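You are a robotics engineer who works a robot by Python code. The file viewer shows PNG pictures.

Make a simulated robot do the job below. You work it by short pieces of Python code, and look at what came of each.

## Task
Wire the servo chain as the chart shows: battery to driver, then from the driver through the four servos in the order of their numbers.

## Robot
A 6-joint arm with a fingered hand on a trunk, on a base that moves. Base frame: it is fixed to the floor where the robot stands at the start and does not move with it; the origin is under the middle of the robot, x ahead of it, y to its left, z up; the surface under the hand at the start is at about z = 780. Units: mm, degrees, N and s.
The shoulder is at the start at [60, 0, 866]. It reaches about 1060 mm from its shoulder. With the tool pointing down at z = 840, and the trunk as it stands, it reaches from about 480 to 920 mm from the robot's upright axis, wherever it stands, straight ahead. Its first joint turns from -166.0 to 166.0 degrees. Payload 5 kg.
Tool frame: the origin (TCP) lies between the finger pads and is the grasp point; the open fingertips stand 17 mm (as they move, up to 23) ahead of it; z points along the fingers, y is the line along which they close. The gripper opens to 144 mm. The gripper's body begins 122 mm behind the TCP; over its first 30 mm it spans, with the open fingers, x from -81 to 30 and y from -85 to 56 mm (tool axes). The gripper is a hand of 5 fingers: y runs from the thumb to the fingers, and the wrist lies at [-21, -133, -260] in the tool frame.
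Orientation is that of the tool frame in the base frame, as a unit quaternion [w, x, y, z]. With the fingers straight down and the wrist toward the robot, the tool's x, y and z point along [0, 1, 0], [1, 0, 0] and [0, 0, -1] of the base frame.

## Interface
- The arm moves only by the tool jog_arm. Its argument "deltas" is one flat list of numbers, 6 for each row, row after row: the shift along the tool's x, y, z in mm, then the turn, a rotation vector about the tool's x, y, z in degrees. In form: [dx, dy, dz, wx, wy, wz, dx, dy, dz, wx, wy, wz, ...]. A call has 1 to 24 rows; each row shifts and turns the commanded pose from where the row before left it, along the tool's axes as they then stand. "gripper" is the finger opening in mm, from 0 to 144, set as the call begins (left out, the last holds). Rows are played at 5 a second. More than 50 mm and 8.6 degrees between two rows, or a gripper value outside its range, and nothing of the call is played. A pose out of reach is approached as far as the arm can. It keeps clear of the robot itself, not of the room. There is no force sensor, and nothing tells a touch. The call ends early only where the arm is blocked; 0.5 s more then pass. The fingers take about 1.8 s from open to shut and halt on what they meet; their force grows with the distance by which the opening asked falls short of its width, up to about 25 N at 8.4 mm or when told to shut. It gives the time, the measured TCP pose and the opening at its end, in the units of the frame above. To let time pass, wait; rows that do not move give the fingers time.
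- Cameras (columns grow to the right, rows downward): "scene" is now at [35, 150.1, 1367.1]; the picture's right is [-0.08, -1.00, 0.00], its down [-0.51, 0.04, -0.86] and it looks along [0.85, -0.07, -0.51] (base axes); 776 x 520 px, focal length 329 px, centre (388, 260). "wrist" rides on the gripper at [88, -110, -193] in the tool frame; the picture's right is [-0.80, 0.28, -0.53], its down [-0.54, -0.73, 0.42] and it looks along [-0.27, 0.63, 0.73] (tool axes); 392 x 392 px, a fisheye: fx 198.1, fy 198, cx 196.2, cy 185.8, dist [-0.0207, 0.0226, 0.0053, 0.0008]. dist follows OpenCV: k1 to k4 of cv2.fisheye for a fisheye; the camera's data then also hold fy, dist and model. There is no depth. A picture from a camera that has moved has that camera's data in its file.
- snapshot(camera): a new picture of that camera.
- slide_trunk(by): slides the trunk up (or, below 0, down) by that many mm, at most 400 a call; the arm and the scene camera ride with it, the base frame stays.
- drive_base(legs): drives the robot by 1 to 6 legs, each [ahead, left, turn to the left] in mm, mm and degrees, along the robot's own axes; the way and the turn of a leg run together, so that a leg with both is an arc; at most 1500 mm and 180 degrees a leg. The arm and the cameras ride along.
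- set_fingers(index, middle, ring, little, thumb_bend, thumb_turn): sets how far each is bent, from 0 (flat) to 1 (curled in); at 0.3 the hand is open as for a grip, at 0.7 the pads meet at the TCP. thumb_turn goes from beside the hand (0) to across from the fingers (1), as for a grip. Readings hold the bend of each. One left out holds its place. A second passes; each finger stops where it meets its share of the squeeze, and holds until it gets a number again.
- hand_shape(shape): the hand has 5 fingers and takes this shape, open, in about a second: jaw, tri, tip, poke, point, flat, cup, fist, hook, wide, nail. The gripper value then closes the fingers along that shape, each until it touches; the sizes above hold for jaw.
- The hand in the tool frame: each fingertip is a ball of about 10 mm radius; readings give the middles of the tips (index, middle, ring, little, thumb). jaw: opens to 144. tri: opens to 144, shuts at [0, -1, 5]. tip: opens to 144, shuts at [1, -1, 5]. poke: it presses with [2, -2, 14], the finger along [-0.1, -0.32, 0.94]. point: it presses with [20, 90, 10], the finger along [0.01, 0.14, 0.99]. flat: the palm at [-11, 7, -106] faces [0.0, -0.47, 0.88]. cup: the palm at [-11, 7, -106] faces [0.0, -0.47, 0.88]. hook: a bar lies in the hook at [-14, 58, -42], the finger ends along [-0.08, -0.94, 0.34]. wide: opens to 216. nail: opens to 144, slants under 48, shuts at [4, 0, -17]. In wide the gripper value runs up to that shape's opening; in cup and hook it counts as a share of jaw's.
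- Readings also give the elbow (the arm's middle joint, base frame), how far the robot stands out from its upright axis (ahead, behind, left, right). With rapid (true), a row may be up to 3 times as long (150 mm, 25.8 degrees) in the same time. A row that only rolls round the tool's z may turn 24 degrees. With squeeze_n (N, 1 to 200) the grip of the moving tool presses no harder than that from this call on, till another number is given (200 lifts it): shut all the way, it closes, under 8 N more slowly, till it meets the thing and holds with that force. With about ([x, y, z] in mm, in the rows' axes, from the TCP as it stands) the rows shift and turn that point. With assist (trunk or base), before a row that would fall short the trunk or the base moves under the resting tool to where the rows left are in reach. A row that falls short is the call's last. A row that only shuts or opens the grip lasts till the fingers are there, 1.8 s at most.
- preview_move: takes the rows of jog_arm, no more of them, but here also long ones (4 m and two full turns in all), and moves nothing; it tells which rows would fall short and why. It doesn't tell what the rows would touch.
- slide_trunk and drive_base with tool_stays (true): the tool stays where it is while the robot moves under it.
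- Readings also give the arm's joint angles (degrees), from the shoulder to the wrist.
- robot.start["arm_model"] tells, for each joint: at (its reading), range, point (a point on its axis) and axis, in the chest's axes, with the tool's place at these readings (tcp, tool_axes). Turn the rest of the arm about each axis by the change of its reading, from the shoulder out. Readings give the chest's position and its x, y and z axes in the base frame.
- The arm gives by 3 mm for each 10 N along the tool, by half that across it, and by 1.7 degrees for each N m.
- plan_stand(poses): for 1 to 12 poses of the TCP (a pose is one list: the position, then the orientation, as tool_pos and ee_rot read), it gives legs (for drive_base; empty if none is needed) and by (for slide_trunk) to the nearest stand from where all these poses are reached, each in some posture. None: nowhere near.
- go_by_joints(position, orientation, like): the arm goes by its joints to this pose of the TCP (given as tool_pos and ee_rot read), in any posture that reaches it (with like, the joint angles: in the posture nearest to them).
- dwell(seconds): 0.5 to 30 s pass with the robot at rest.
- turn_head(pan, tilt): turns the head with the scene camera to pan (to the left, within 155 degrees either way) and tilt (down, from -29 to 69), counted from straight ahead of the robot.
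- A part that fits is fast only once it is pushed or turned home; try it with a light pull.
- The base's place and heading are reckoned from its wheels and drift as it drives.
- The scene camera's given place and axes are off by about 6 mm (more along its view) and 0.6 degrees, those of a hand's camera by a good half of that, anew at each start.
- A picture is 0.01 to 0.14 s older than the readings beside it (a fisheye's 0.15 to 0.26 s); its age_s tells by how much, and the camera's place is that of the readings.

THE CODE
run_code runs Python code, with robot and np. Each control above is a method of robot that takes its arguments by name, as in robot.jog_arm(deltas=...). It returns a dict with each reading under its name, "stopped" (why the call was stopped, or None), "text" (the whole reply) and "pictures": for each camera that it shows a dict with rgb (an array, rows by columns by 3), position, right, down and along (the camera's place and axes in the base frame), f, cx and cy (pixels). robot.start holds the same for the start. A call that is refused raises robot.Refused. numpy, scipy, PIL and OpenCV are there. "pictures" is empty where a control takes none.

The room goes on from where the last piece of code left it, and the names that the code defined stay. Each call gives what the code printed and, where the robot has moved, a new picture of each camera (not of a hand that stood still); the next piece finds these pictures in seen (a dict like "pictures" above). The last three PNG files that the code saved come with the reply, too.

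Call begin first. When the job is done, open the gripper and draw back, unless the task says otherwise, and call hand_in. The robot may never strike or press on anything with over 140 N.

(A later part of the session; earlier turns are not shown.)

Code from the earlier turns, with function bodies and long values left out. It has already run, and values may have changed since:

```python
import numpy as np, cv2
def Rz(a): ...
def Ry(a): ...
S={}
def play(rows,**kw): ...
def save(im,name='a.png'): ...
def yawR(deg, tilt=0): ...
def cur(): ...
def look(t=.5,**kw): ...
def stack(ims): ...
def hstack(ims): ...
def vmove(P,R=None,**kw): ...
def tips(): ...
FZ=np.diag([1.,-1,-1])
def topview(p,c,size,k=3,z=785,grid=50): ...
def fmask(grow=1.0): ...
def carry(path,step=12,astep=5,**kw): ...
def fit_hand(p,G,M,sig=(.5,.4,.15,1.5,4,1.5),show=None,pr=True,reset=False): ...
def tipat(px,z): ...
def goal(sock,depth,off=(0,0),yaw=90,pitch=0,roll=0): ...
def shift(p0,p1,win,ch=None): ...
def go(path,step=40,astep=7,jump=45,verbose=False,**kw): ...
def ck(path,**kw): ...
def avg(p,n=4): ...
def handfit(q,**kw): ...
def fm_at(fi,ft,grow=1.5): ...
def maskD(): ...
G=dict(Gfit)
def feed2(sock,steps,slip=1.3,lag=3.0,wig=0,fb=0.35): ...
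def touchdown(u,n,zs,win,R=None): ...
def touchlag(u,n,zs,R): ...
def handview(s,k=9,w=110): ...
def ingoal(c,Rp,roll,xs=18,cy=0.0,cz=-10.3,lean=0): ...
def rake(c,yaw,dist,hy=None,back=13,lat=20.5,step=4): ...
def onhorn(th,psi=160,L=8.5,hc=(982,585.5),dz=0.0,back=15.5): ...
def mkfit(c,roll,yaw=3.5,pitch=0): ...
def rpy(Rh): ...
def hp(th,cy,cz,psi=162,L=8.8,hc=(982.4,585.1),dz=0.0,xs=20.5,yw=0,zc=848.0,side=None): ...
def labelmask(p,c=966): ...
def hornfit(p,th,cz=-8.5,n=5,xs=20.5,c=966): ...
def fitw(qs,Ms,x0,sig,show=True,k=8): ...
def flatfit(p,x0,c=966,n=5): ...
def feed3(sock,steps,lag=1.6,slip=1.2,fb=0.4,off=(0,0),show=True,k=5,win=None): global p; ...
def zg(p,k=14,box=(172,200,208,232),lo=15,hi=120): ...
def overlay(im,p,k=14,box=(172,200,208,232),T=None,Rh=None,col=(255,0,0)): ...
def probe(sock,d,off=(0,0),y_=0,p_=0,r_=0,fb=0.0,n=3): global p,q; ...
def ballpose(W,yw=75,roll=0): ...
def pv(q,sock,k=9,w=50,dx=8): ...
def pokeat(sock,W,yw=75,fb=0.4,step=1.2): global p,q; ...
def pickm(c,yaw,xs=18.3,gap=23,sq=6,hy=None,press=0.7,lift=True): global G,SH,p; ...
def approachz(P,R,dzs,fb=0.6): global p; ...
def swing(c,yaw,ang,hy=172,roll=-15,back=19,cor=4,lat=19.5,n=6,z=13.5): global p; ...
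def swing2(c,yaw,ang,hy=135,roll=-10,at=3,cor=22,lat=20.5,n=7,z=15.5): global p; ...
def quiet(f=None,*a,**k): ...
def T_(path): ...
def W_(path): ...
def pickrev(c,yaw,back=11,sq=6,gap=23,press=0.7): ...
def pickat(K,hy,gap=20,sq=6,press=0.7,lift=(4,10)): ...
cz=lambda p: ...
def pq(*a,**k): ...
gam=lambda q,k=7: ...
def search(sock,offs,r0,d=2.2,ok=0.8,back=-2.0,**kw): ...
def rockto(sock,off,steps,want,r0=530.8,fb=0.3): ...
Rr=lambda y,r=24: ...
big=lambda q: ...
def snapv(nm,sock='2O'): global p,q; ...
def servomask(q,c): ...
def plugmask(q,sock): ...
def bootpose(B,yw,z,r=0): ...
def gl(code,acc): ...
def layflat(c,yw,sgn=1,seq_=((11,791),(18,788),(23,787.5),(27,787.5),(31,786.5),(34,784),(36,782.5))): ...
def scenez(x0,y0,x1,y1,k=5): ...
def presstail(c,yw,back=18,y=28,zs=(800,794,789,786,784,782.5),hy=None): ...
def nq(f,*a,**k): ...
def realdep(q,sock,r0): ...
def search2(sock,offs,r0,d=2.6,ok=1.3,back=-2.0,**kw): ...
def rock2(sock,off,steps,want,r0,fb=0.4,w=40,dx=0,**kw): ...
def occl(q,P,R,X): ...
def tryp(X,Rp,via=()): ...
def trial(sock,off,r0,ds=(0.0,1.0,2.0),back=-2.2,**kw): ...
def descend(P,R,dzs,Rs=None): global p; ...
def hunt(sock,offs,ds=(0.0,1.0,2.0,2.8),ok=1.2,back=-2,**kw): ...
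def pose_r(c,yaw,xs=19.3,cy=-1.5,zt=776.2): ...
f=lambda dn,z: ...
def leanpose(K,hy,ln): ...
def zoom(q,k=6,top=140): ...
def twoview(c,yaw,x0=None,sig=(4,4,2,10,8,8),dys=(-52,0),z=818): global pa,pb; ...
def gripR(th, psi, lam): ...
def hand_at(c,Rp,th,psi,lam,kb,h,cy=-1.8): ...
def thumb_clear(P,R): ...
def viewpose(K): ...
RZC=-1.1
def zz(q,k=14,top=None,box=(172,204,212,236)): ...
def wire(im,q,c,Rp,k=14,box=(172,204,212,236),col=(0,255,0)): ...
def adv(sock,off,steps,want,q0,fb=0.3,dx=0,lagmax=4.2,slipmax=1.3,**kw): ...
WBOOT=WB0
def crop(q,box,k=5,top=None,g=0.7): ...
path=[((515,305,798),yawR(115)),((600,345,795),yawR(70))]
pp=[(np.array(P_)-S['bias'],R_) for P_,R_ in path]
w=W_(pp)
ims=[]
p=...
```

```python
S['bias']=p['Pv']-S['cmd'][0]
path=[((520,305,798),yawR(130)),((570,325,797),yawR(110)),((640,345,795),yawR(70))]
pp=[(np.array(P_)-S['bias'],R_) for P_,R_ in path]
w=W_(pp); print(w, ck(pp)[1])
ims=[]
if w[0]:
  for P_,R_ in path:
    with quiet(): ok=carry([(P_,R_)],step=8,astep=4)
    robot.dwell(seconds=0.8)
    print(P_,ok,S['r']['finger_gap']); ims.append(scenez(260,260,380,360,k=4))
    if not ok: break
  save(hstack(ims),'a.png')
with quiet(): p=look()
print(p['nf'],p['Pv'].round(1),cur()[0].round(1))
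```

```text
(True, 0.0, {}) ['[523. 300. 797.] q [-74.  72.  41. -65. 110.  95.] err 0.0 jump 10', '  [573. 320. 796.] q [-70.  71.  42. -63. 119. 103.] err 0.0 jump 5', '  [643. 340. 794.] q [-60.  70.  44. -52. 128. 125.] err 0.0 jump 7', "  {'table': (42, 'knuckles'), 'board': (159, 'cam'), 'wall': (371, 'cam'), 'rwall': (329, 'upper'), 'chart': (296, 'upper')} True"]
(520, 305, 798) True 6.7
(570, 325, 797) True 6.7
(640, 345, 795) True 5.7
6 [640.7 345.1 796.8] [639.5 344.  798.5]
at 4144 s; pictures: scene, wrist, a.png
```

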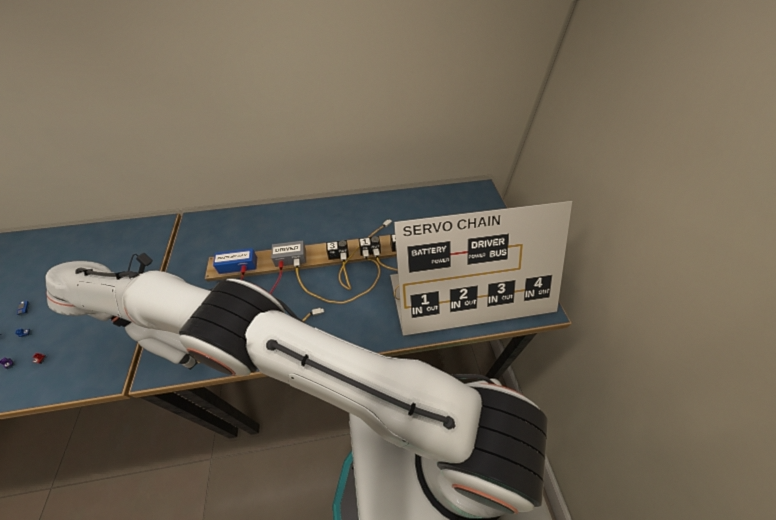

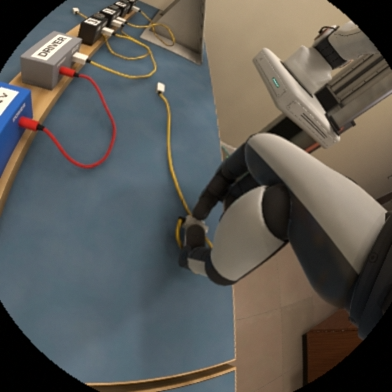

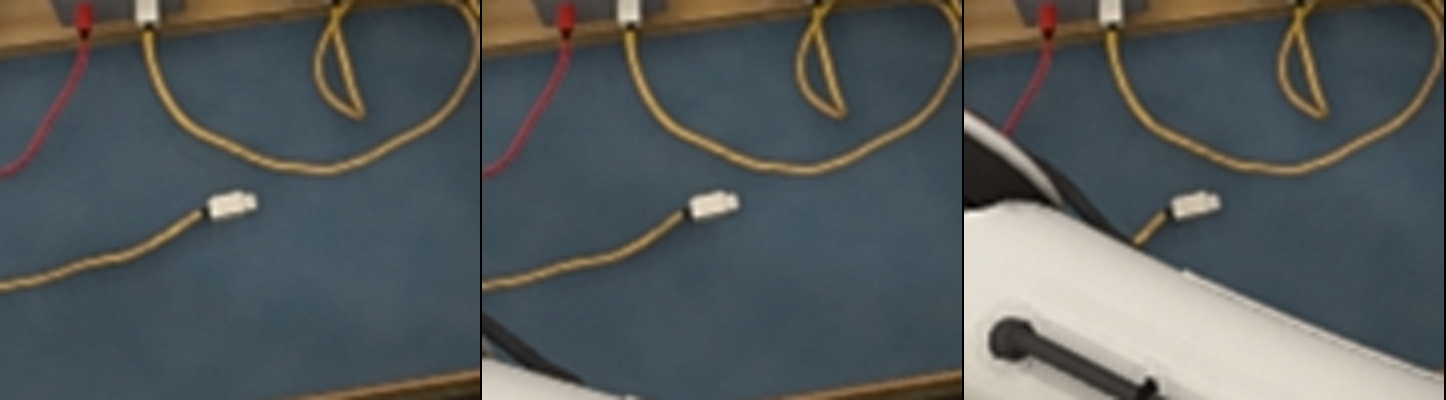

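```python
S['bias']=p['Pv']-S['cmd'][0]
path=[((655,385,790),yawR(80)),((655,385,779),yawR(80))]
pp=[(np.array(P_)-S['bias'],R_) for P_,R_ in path]
w=W_(pp); print(w, ck(pp)[1]); S['th']=3
ims=[]
if w[0]:
    with quiet():
        ok=carry(path,step=6,astep=4); p=look(); ims.append(crop(p,(130,160,260,290),k=4))
        play([[0]*6],gripper=15,squeeze_n=5); play([[0]*6],gripper=34,squeeze_n=200); p=look(); ims.append(crop(p,(130,160,260,290),k=4))
        vmove((655,385,795),yawR(80),step=3); vmove((660,380,840),yawR(80),step=8); p=look(); ims.append(crop(p,(130,160,260,290),k=4))
    save(hstack(ims),'a.png')
S['th']=5
```

```text
(True, 0.0, {}) ['[657. 380. 787.] q [-58.  70.  45. -56. 124. 117.] err 0.0 jump 7', '  [657. 380. 776.] q [-58.  71.  44. -55. 123. 118.] err 0.0 jump 1', "  {'table': (24, 'knuckles'), 'board': (133, 'cam'), 'wall': (345, 'cam'), 'rwall': (329, 'upper'), 'chart': (290, 'upper')} True"]
at 4155 s; pictures: scene, wrist, a.png
```

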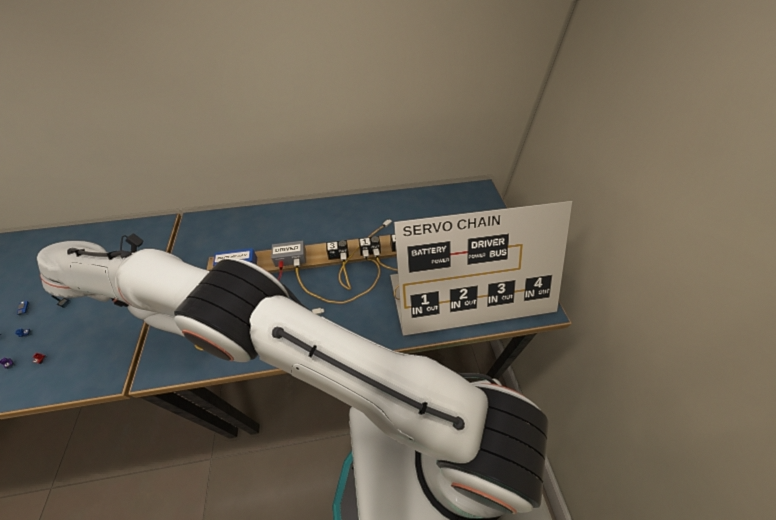

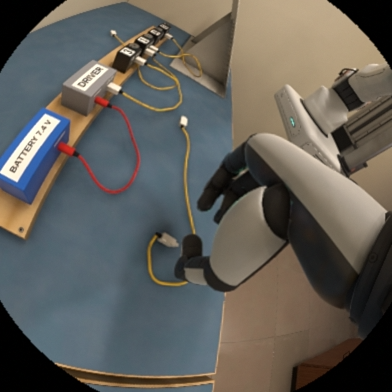

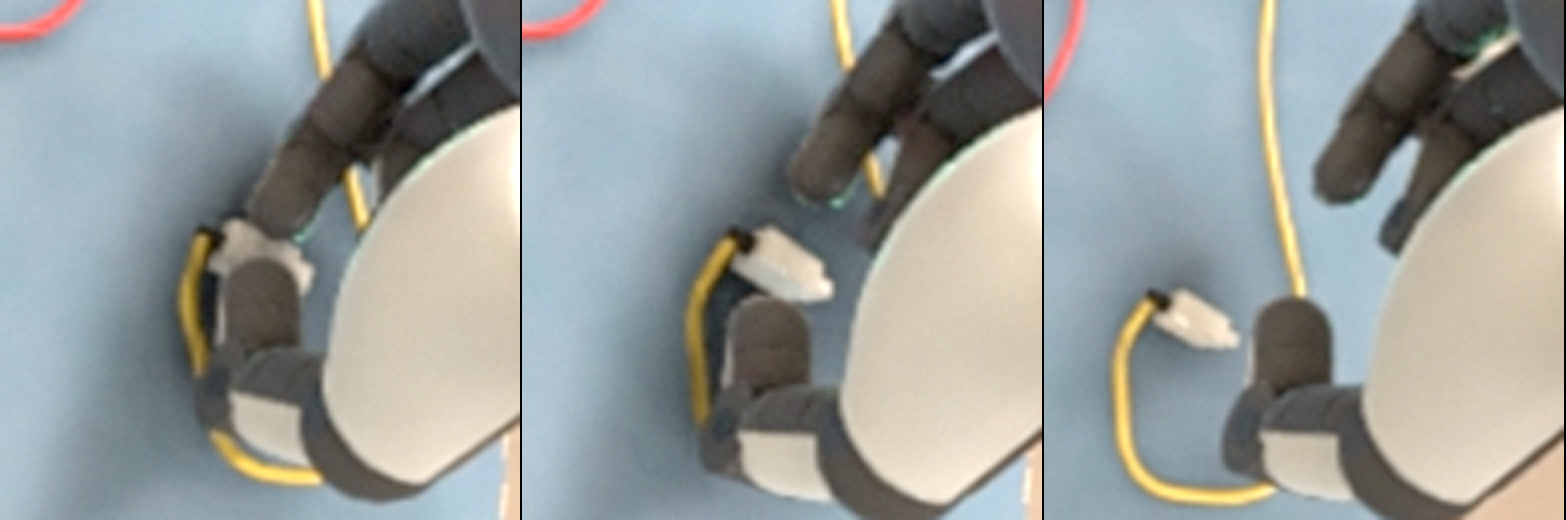

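```python
path=[(np.array([760,380,870]),yawR(75)),(np.array([885,385,850]),yawR(65))]
with quiet():
    ok=go(path,step=25,astep=6,gripper=40); p=look()
S['bias']=p['Pv']-S['cmd'][0]; print(ok,p['nf'],S['bias'].round(1))
q=avg(p,3); save(topview(q,(900,400),(160,120),k=5,z=784,grid=20),'a.png')
```

```text
True 3 [-2.4 -2.2  3.6]
at 4158 s; pictures: scene, wrist, a.png
```

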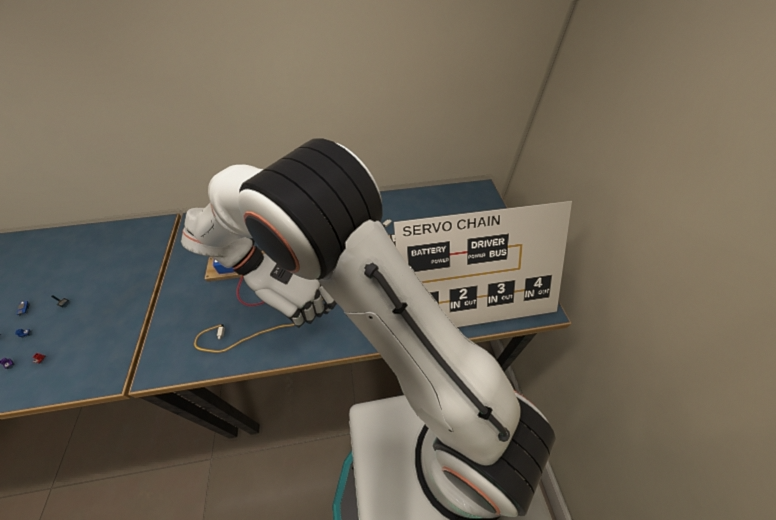

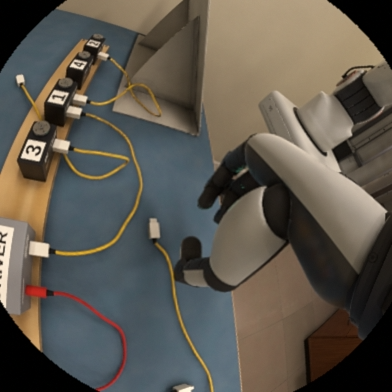

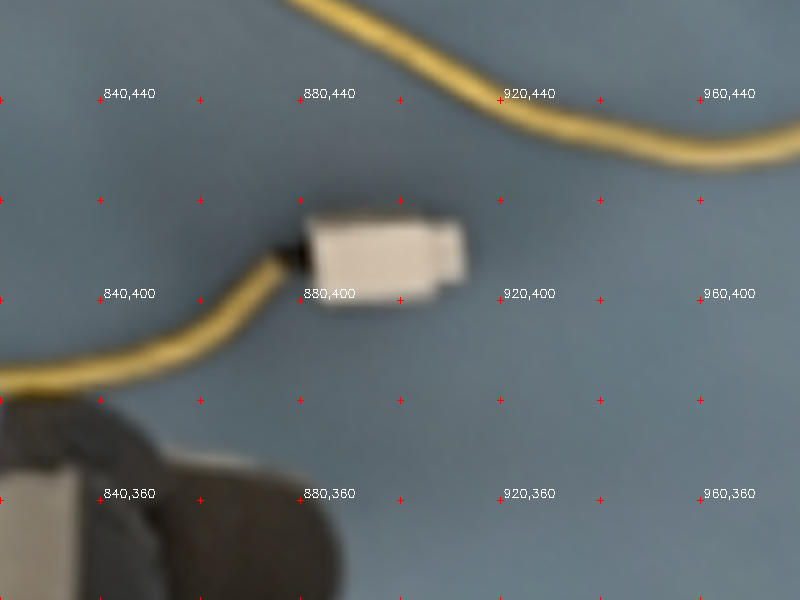

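```python
x=twoview((905,409),2,dys=(60,25),z=822)
if abs(x[4])<6 and abs(x[5])<6:
    P,R=leanpose(np.array([x[0]-13,x[1],783.1]),x[3]-1.5,0); w=W_([(P+[0,0,30]-S['bias'],R),(P-S['bias'],R)]); print(w)
    if w[0]:
        ok=nq(pickm,(x[0],x[1],783.1),x[3],xs=18,gap=24); print(ok,tips())
```

```text
[904.94 410.47 784.3    5.01  -1.68  -2.25] cost 221.8 1183
[904.94 410.47 784.3    5.03  -1.72  -2.25] cost 221.4 1183
(True, 0.0, {})
pre [886.9  407.63 785.22] [-0.12 -0.11 -1.44] ([3.9, 21.8, -16.6], [2.7, -23.4, -17.6], 24.4)
nf 1
fit [904.43 409.27 783.1    4.08] rms 4.2
1.5 [0.44 1.21 1.39] lag 0.10 1
0.3 [0.7  0.2  1.38] lag 0.80 1
-0.7 [ 0.62  0.5  -0.98] lag -0.90 1
-1.7 [ 0.62  0.51 -0.97] lag 0.10 1
-2.7 [ 0.63 -0.35 -0.46] lag 0.50 1
fit [904.24 408.62 783.1    4.46] rms 5.4
before shut [17.17 -1.48 -8.18]
shut [887.05 406.59 774.94] [-0.26 -0.32 -1.48] ([4.4, 14.2, -16.7], [3.3, -16.9, -17.3], 9.6)
fit [904.44 407.97 783.1    4.39] rms 5.3
grip [17.46 -1.01 -8.07] [-0.3  3.3  0.3]
  hand [ 0.05 -0.01  0.05  0.02  0.58 -0.16] tip [24.46 -1.34 -7.88] px [181.49 216.01] [186.74 218.82] rms 5.1 con 107
up [888.12 407.07 788.23] [-0.21 -0.23 -1.52] ([4.4, 14.2, -16.7], [3.3, -16.9, -17.3], 9.1)
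  hand [ 0.24  0.19 -0.01  1.52  0.54  0.07] tip [24.63 -1.74 -7.84] px [181.23 216.23] [186.5  219.02] rms 5.1 con 95
True ([4.4, 14.2, -16.7], [3.3, -16.9, -17.3], 9.1)
at 4176 s; pictures: scene, wrist, f.png
```

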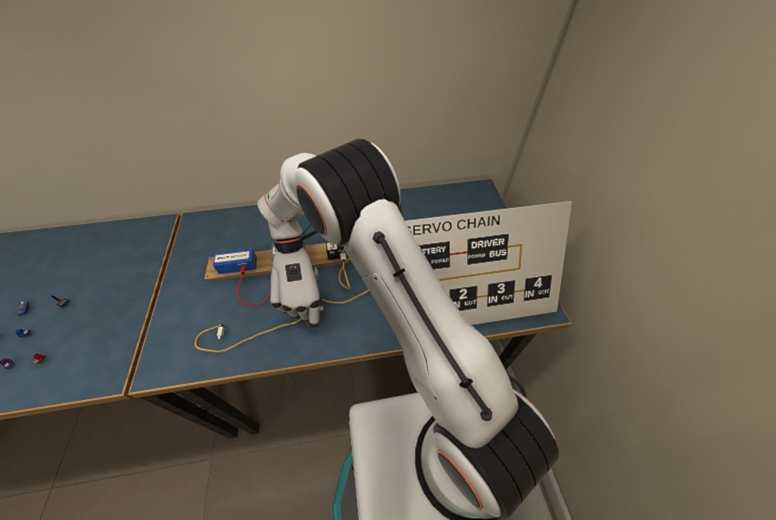

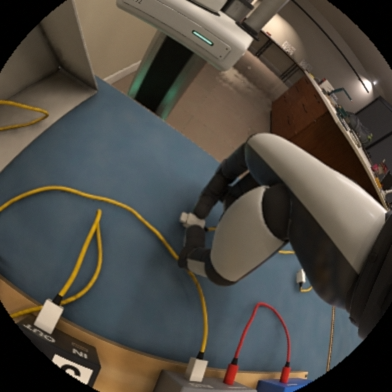

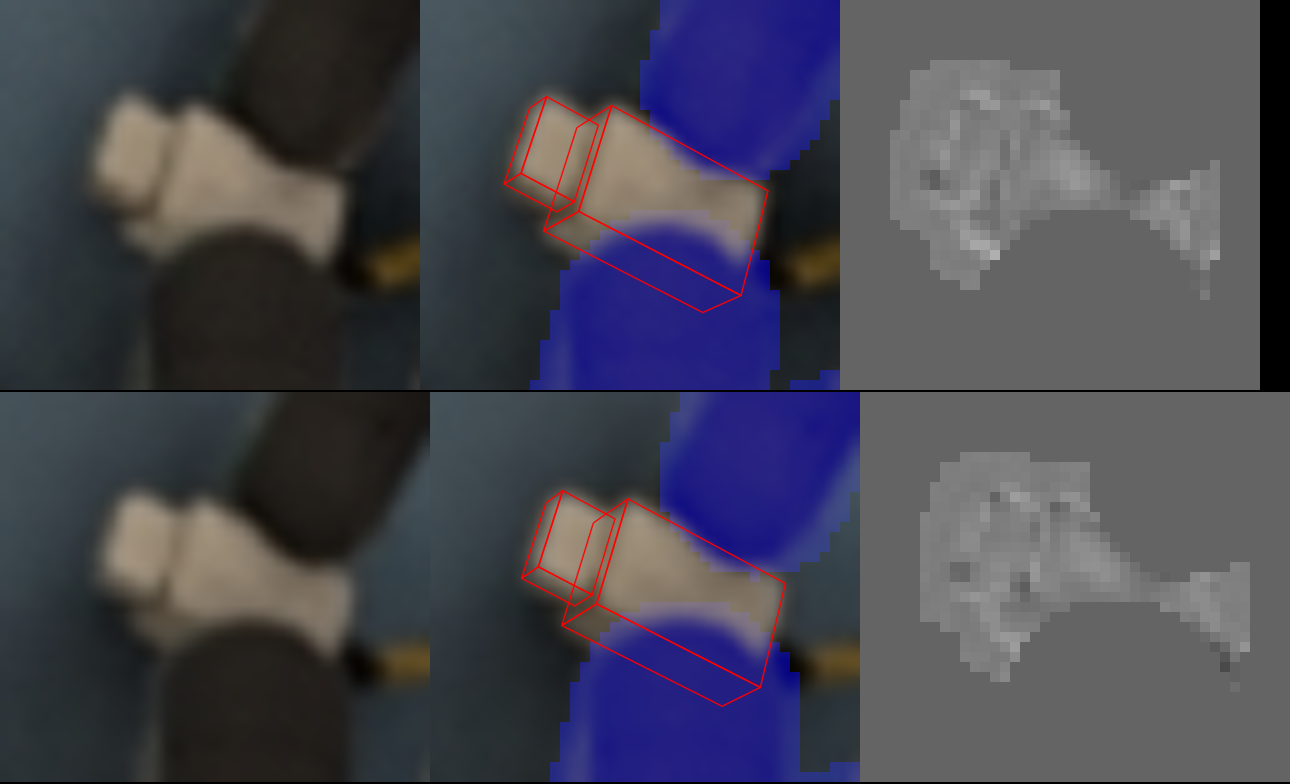

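```python
with quiet(): play([[0]*6],gripper=0,squeeze_n=11)
path=[((895,410,825),yawR(15)),((935,435,840),yawR(60)),((975,470,845),yawR(105)),((1005,490,845),yawR(145)),((1005,490,845),yawR(90))]
pp=[(np.array(P_)-S['bias'],R_) for P_,R_ in path]
w=W_(pp); print(w); ims=[]
if w[0]:
  for P_,R_ in path:
    with quiet(): ok=carry([(P_,R_)],step=10,astep=4); p=look()
    print(P_,ok,S['r']['finger_gap']); ims.append(hstack([crop(p,(160,190,240,270),k=4),scenez(180,230,400,390,k=2)]))
    if not ok: break
  save(stack([hstack(ims[1:3]),hstack(ims[3:])]),'a.png')
```

```text
(True, 0.0, {})
(895, 410, 825) True 7.6
(935, 435, 840) True 7.6
(975, 470, 845) True 7.6
(1005, 490, 845) True 7.6
(1005, 490, 845) True 7.6
at 4192 s; pictures: scene, wrist, a.png
```

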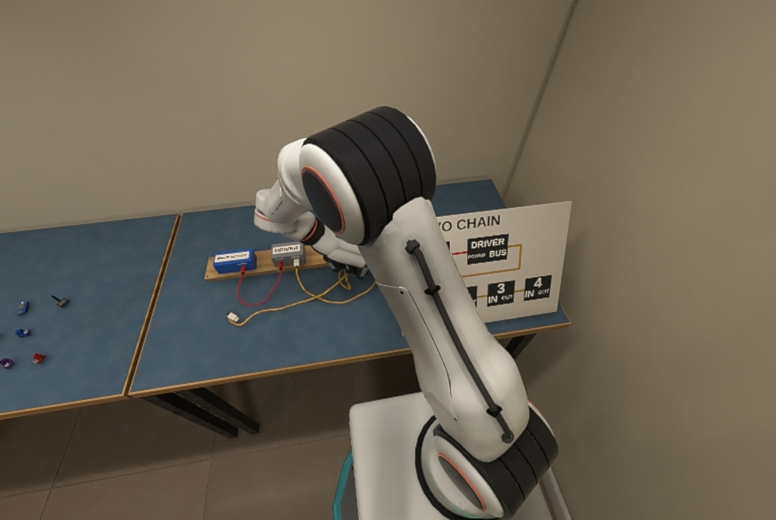

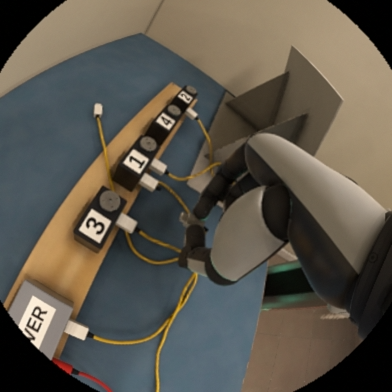

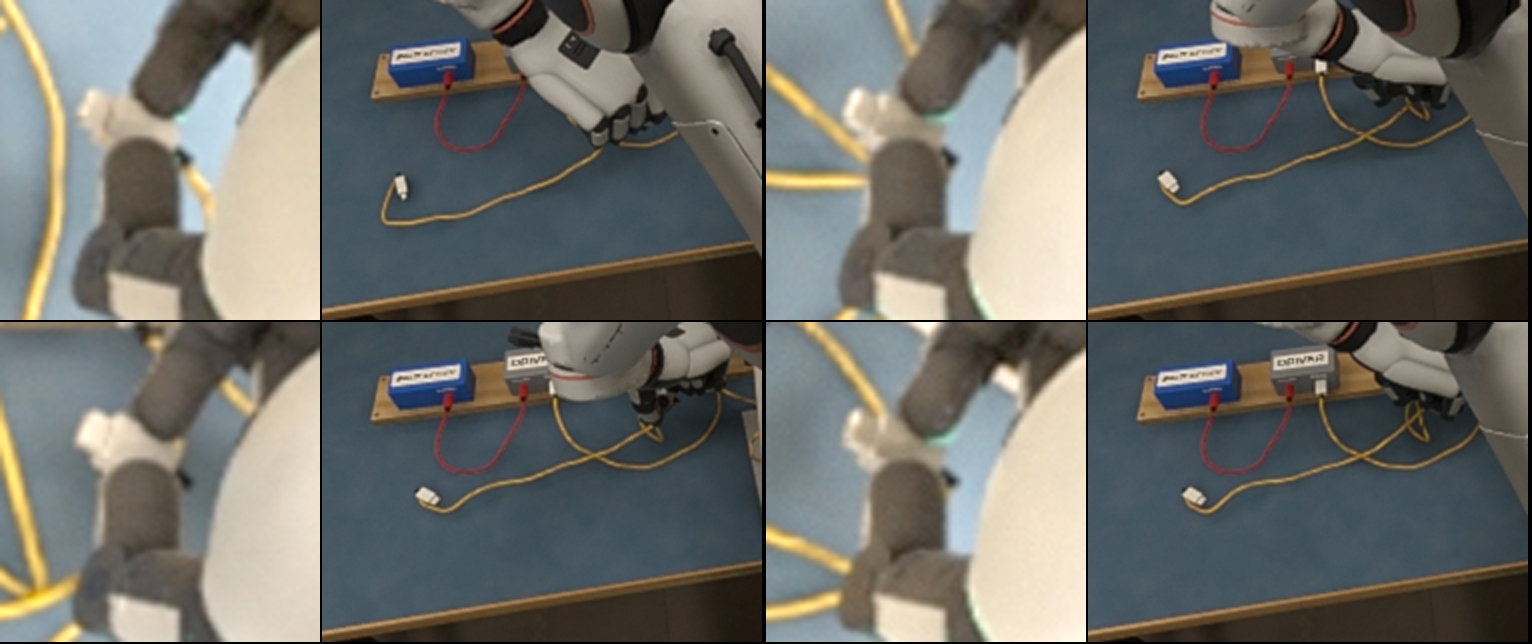

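```python
path=[((1030,545,880),yawR(90)),((1100,565,885),yawR(88)),((1150,560,870),yawR(87)),((1138,543,850),yawR(87))]
pp=[(np.array(P_)-S['bias'],R_) for P_,R_ in path]
w=W_(pp); print(w)
if w[0]:
    with quiet(): ok=carry(path,step=10,astep=3); p=look()
    S['bias']=p['Pv']-S['cmd'][0]; print(ok,p['Pv'].round(1),p['nf'])
    SH=[]; q=avg(p,8)
    G2=mkfit((17.6,-1.3,-8.1),0,yaw=3.3,pitch=0.5)
    c_,R_=fit_hand(q,G2,fmask(1.8),sig=(0.3,0.3,0.05,1,4,1.5),show=SH); print(c_.round(2),rpy(R_).round(1),tips())
    save(stack(SH),'f.png'); save(crop(q,(140,170,270,330),k=5),'a.png')
```

```text
(True, 0.0, {'chart': (11, 'knuckles')})
True [1143.8  536.   847.5] 4
  hand [ 0.9   0.98 -0.01  2.22 -5.56  0.79] tip [ 25.33  -2.99 -10.2 ] px [181.34 216.19] [186.35 219.14] rms 3.9 con 30
[18.37 -2.51 -9.58] [-2.2  4.2 -4.9] ([3.6, 13.4, -16.2], [2.7, -15.0, -18.1], 7.6)
at 4199 s; pictures: scene, wrist, f.png, a.png
```

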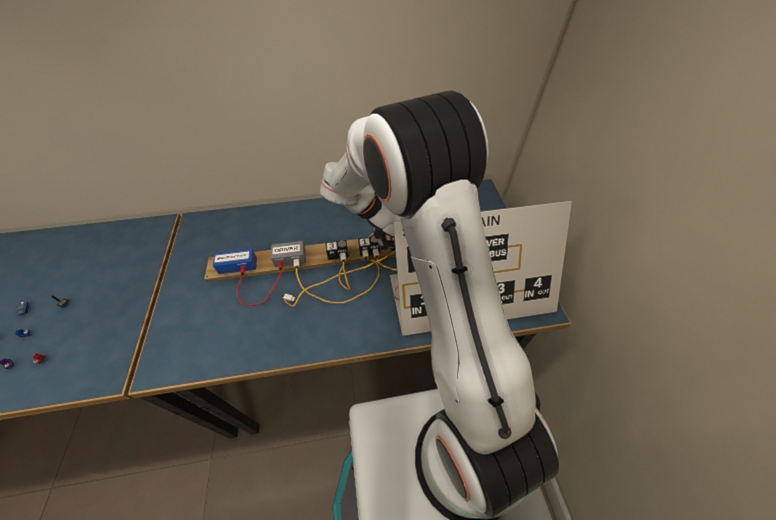

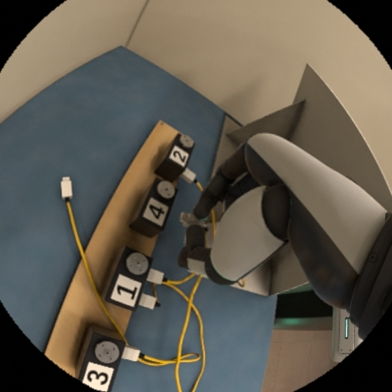

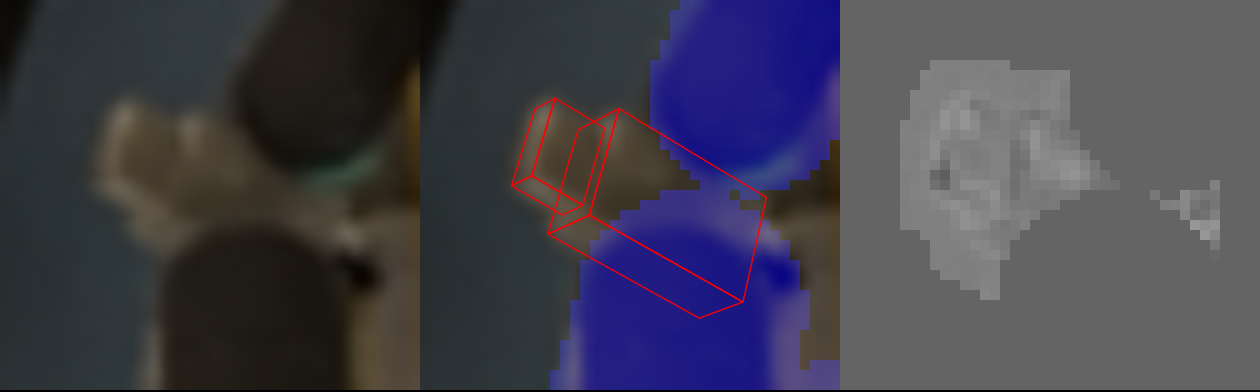

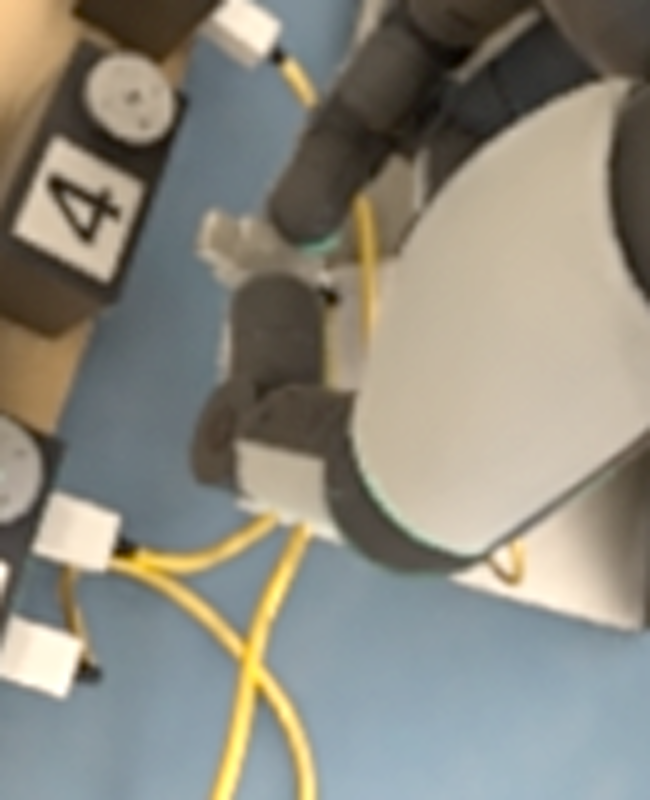

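```python
G['px']=G2['px']; G['T']=tipat(G['px'],-8.0); G['R']=FZ@Rz(3.3)@Ry(0.3); print(G['T'])
P,R=goal('4I',-2.6,off=(0.1,-1.0)); print(W_([(P-S['bias'],R)]))
ok=descend(P,R@Rz(RZC),[38,24,12,5,2,0,0]); print(ok)
if ok:
    with quiet(): p=look()
    q=avg(p,6); ref=q; seq=[p]; S['off']=(0.1,-1.0); S['kw']={}
    save(hstack([pv(q,'4I',k=10,dx=3,w=44),zz(q,top=70)]),'b.png')
    off,q0=hunt('4I',[(0.1,-1.0),(0.1,-0.3),(0.1,-1.7)],ds=(0.0,1.0,2.0,2.8),ok=1.2)
    print(off); q=avg(seq[-1],5); save(pv(q,'4I',k=10,dx=3,w=44),'a.png')
```

```text
[24.58001557 -1.71352089 -8.        ]
(True, 0.0, {'board': (10, 'knuckles'), 'chart': (7, 'knuckles')})
38 [0.06 0.34 1.31] [-0.21 -0.3  -1.45] 4 7.6
24 [-0.2  -0.05  0.82] [-0.21 -0.31 -1.46] 4 7.6
12 [ 0.25 -0.55  0.65] [-0.18 -0.35 -1.45] 3 7.6
5 [-0.18 -0.07  0.34] [-0.15 -0.31 -1.47] 3 7.6
2 [0.05 0.01 0.76] [-0.24 -0.31 -1.46] 3 7.6
0 [0.62 0.43 0.4 ] [-0.2  -0.32 -1.46] 3 7.6
0 [-0.23  0.32 -0.42] [-0.19 -0.3  -1.47] 3 7.6
True
(0.1, -1.0) {} [0.5 -0.9 -0.7 r-0.80] [0.2 0.5 -1.5 r0.18] [-0.1 1.1 -1.1 r0.59] [-0.1 1.4 -1.0 r0.89] b [0.4 0.2] 7.7
(0.1, -0.3) {} [-0.0 -0.9 -0.2 r-0.94] [0.2 -0.5 -0.0 r-1.02] [-0.1 0.8 0.1 r0.31] [-0.3 1.4 0.0 r0.51] b [0.8 0.3] 7.6
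(0.1, -1.7) {} [0.8 -0.7 -1.7 r-0.69] [0.3 -0.2 -2.4 r-0.44] [0.2 -0.0 -2.2 r-0.12] [-0.0 0.8 -1.9 r0.44] b [-0.   0.7] 7.7
None
at 4231 s; pictures: scene, wrist, b.png, a.png
```

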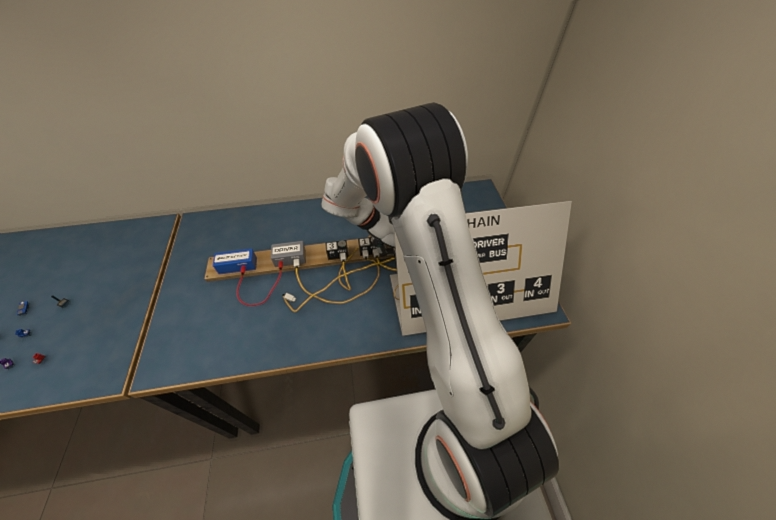

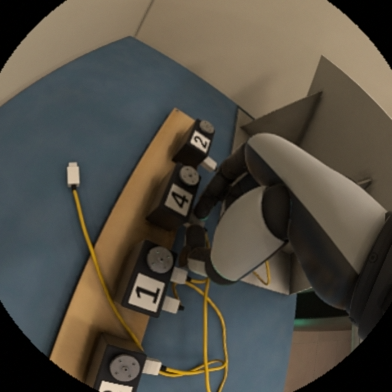

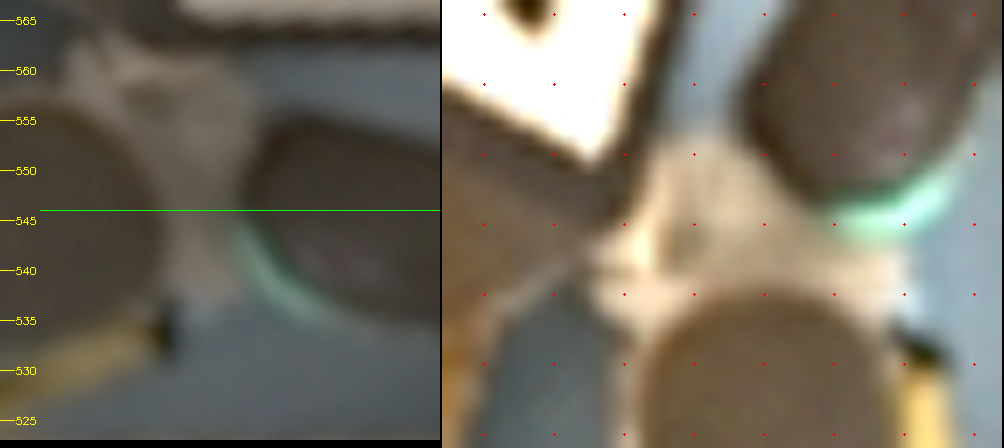

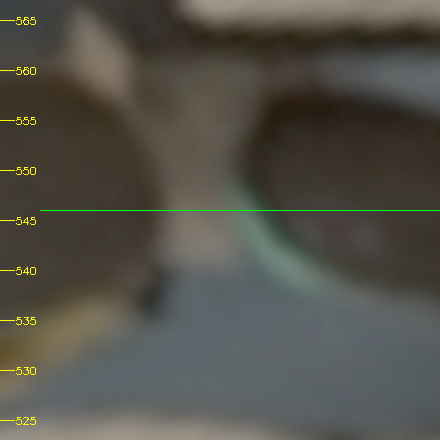

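```python
off,q0=hunt('4I',[(-0.7,-0.9),(0.9,-0.9)],ds=(0.5,1.5,2.5,3.3),ok=1.4)
print(off); q=avg(seq[-1],5); save(pv(q,'4I',k=10,dx=3,w=44),'a.png')
```

```text
(-0.7, -0.9) {} [-0.5 -0.2 -0.9 r-0.52] [-0.2 0.3 -0.8 r-0.25] [-0.5 1.1 -0.7 r0.14] [-0.5 1.1 -0.6 r0.30] b [0.7 0.2] 7.6
(0.9, -0.9) {} [0.8 -0.9 -0.3 r-0.67] [1.1 -0.4 -0.2 r-0.24] [0.8 0.6 -1.0 r-0.06] [1.2 1.0 -0.8 r0.20] b [0.7 0.2] 7.7
None
at 4248 s; pictures: scene, wrist, a.png
```

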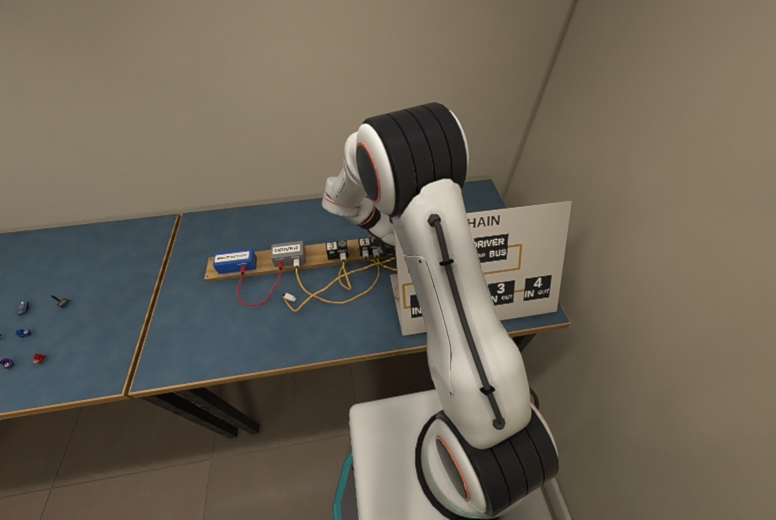

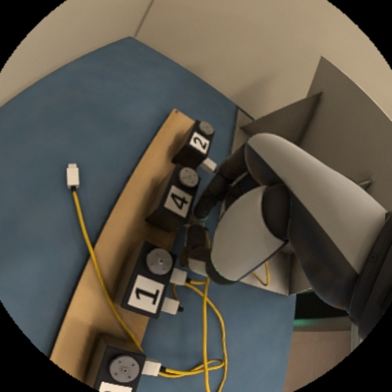

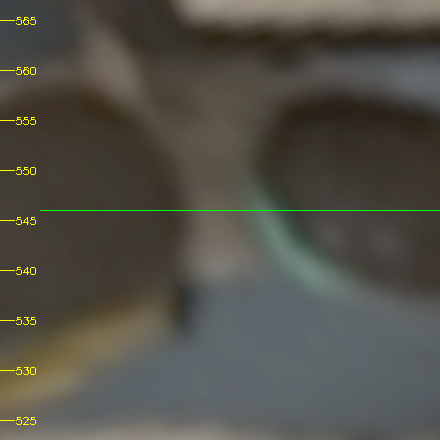

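```python
with quiet():
    probe('4I',-2,off=(0.9,-0.9),n=1)
    for i in range(3): e=probe('4I',-1.3,off=(0.15,-0.95),fb=0.6,n=1)
print(e.round(2)); q0=avg(seq[-1],6); S['off']=(0.15,-0.95)
dep,q=adv('4I',(0.15,-0.95),[(1,0),(2.2,0),(2.8,2),(3.2,-2),(3.8,1),(4.4,-1),(5.0,0)],3.0,q0,lagmax=3.2,slipmax=1.6,dx=3)
```

```text
[-0.01 -2.82 -1.81]
(1, 0) tip [-0.5  0.  -1.1] rear [0.1 0.3] cab [-0.1  0.4] real -0.22 ([4.1, 13.0, -15.5], [4.5, -15.8, -18.1], 7.8)
(2.2, 0) tip [-0.1  0.4 -0.7] rear [0.2 0.3] cab [-0.   0.3] real 0.05 ([4.1, 13.0, -15.5], [4.5, -15.8, -18.1], 7.8)
(2.8, 2) tip [ 0.1  1.  -1.1] rear [0.7 0.4] cab [0.1 0.2] real 0.10 ([4.1, 13.0, -15.5], [2.4, -16.1, -17.8], 7.8)
(3.2, -2) tip [ 0.   1.2 -0.7] rear [0.8 0.2] cab [0.3 0.1] real 0.33 ([4.1, 13.0, -15.5], [2.4, -16.1, -17.8], 7.8)
(3.8, 1) tip [ 0.3  1.5 -0.3] rear [ 0.8 -0.1] cab [ 0.4 -0.2] real 0.71 ([4.1, 13.0, -15.5], [2.4, -16.1, -17.8], 7.8)
(4.4, -1) tip [ 0.   1.7 -0.9] rear [ 0.7 -0.1] cab [ 0.4 -0.2] real 1.06 ([4.1, 13.0, -15.5], [2.4, -16.1, -17.8], 7.9)
at 4261 s; pictures: scene, wrist, a.png
```

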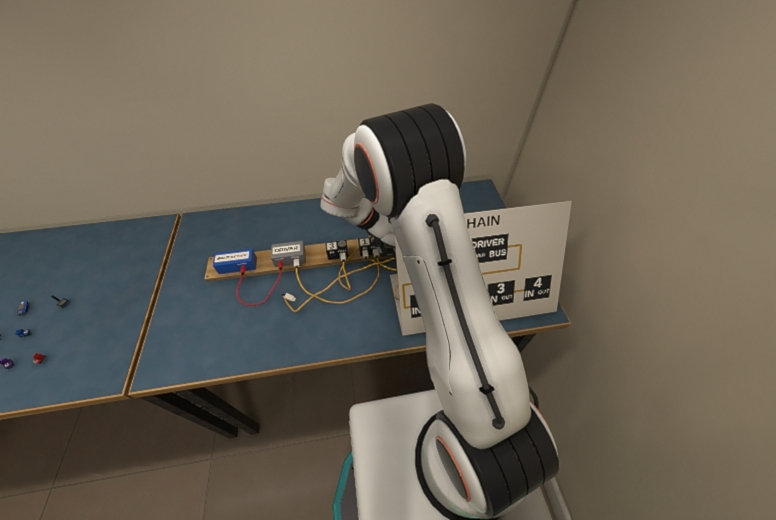

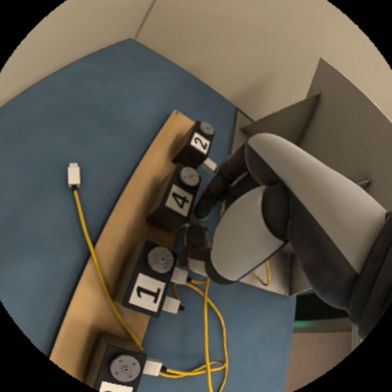

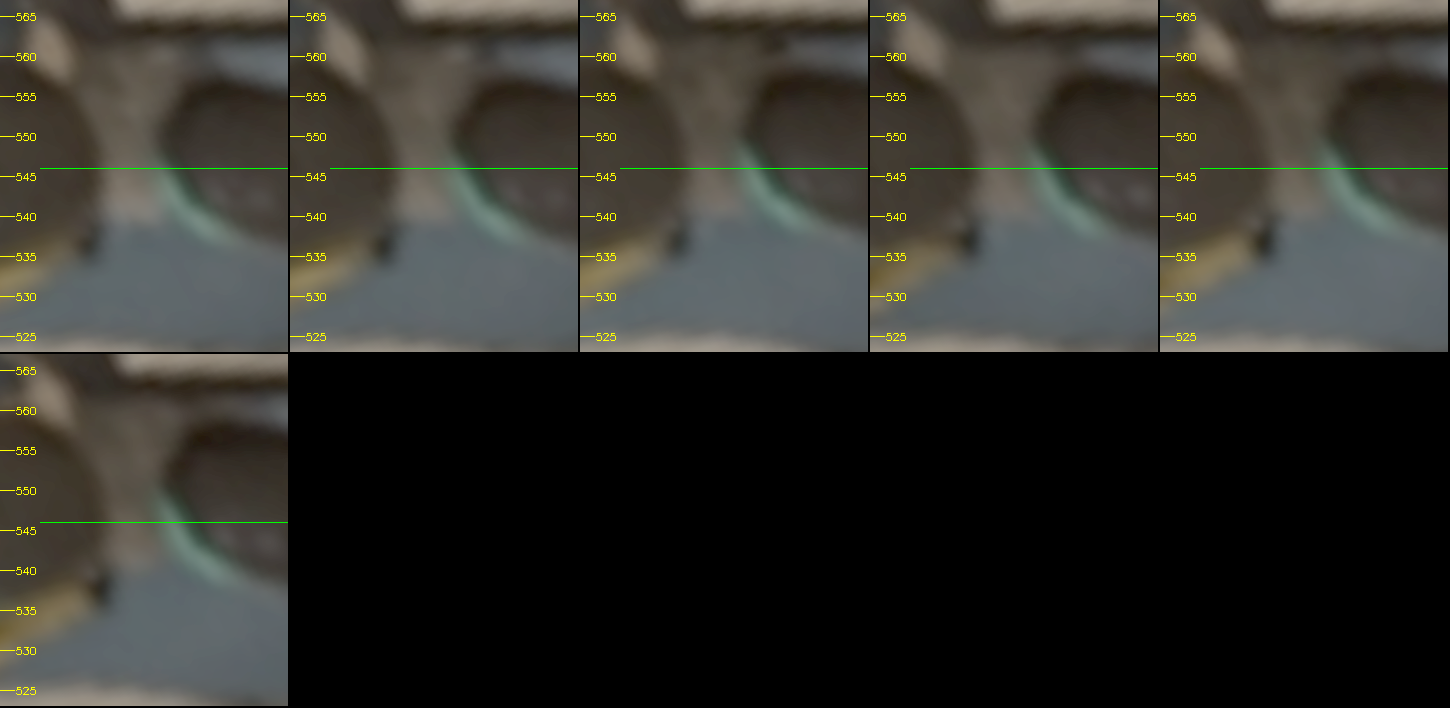

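```python
def hunt2(sock,offs,ds=(0.6,1.8,2.8),ok=1.3,back=-1.2,**kw):
    for off in offs:
        with quiet():
            probe(sock,back-0.8,off=S['off'],n=1,**S['kw']); S['off']=off; S['kw']=kw
            for i in range(4):
                e0=probe(sock,back+0.25*i,off=off,fb=0.6,n=1,**kw)
                if i and abs(e0[0]-off[0])<0.3 and abs(e0[2]-off[1])<0.3: break
        q0=avg(seq[-1],5); out=['(%.1f %.1f %.1f)'%tuple(e0)]
        for d in ds:
            with quiet(): e=probe(sock,d,off=off,n=1,fb=0.3,**kw)
            q=avg(seq[-1],5); b_=shift(q0,q,WBOOT); dep=e[1]-1.15*(b_@[0.88,0.47])
            out.append('[%.1f %.1f %.1f r%.2f b%s]'%(*e,dep,b_.round(1)))
            if e[1]-dep>1.1: break
        print(off,kw,' '.join(out),S['r']['finger_gap'])
        if dep>ok: return off,q0
    return None,q0
with quiet(): probe('4I',1,off=S['off'],n=1)
off,q0=hunt2('4I',[(0.6,-1.7),(-0.3,-0.3)])
print(off); q=avg(seq[-1],5); save(pv(q,'4I',k=10,dx=3,w=44),'a.png')
```

```text
(0.6, -1.7) {} (0.2 -2.8 -2.0) [0.7 -1.8 -1.9 r-1.76 b[-0.1  0. ]] [1.1 -0.7 -1.5 r-0.71 b[-0.  0.]] [1.3 0.4 -1.5 r-0.41 b[0.7 0.2]] 7.9
(-0.3, -0.3) {} (-0.4 -2.1 -0.3) [0.1 -1.0 -0.4 r-0.36 b[-0.5 -0.3]] [-0.4 0.7 -0.1 r0.84 b[-0.1 -0. ]] [-0.9 1.2 0.1 r1.06 b[-0.1  0.3]] 7.8
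None
at 4279 s; pictures: scene, wrist, a.png
```

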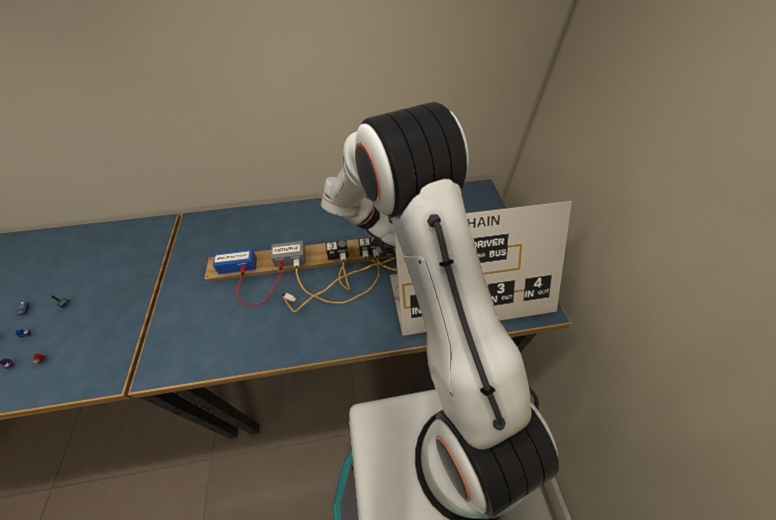

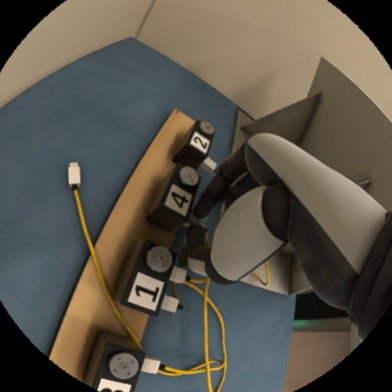

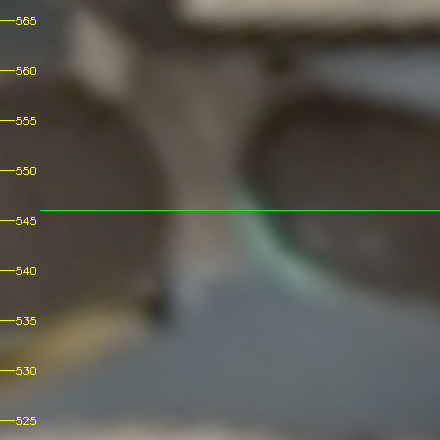

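```python
dep,q=adv('4I',(-0.1,-0.2),[(3.4,0),(4.0,1.5),(4.6,-1.5),(5.2,0)],3.0,q0,lagmax=3.4,slipmax=1.6,dx=3)
```

```text
(3.4, 0) tip [-0.7  1.2  0.3] rear [-0.3 -0. ] cab [-0.2  0.3] real 1.58 ([4.1, 13.0, -15.5], [2.5, -15.6, -18.3], 7.8)
(4.0, 1.5) tip [0.3 1.9 0.5] rear [-0.5 -0.2] cab [ 0.2 -0.1] real 2.54 ([4.1, 13.0, -15.5], [2.5, -15.6, -18.3], 7.8)
(4.6, -1.5) tip [-0.1  1.7 -0.3] rear [-0.3 -0. ] cab [0.2 0.2] real 1.92 ([4.1, 13.0, -15.5], [2.5, -15.6, -18.3], 7.5)
(5.2, 0) tip [-0.1  2.   0.1] rear [-0.3 -0.2] cab [0.2 0. ] real 2.40 ([4.1, 13.0, -15.5], [2.5, -15.6, -18.3], 7.5)
at 4284 s; pictures: scene, wrist, a.png
```

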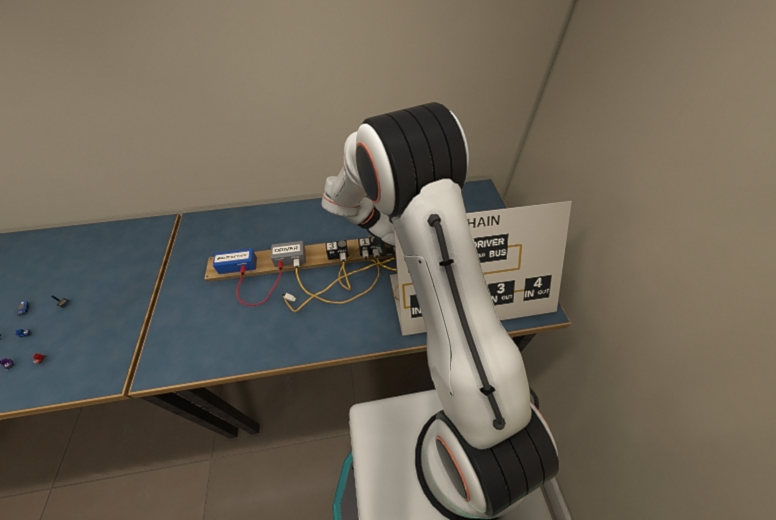

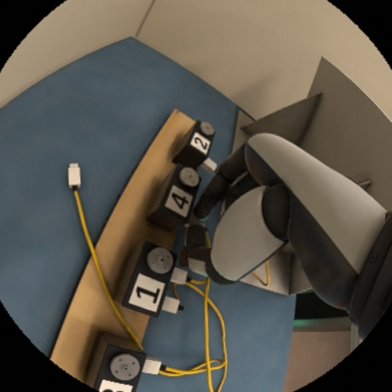

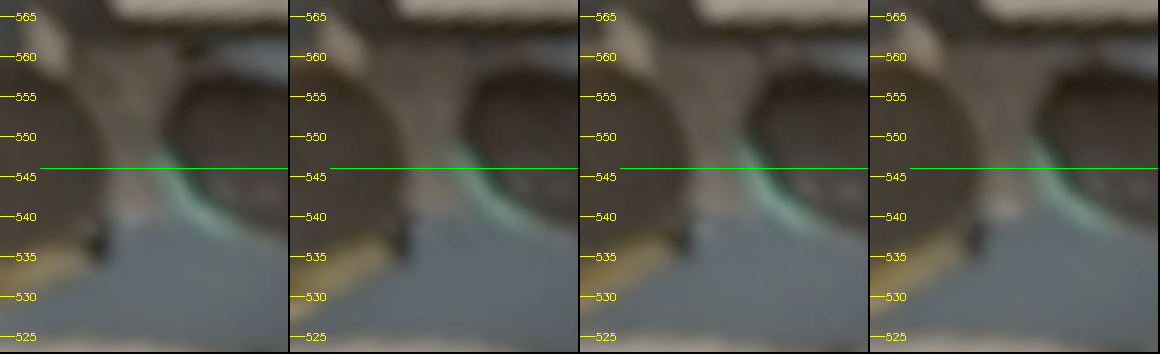

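```python
print('vs first',shift(ref,q,WBOOT).round(2))
with quiet():
    probe('4I',2,off=(-0.1,-0.2),n=1); probe('4I',-2.2,off=(-0.1,-0.2),n=1)
qb=avg(seq[-1],6); print('vs first',shift(ref,qb,WBOOT).round(2))
with quiet(): ok=carry([(goal('4I',-2.5)[0]+[0,0,25],goal('4I',0)[1]@Rz(RZC)),((1143,539,848),yawR(87))],step=6,astep=3); p=look()
SH=[]; q=avg(p,8)
G2=mkfit((17.0,-1.3,-8.1),0,yaw=3.3,pitch=0.5)
c_,R_=fit_hand(q,G2,fmask(1.8),sig=(0.9,0.3,0.05,1,4,1.5),show=SH); print(c_.round(2),rpy(R_).round(1),tips(),p['Pv'].round(1))
save(stack(SH),'f.png'); save(hstack([zz(ref,top=70),zz(qb,top=70),zz(q,top=70)]),'a.png')
```

```text
vs first [-0.    0.15]
vs first [-1.89  1.  ]
  hand [  3.33   2.85  -0.01  -4.37 -10.07  -3.56] tip [ 26.87  -3.48 -11.98] px [180.8  215.36] [185.44 218.82] rms 2.9 con 26
[ 19.97  -3.47 -10.8 ] [ 4.1 -0.6 -9.7] ([4.2, 12.7, -14.8], [3.5, -16.4, -17.7], 6.0) [1143.   537.1  847.3]
at 4290 s; pictures: scene, wrist, f.png, a.png
```

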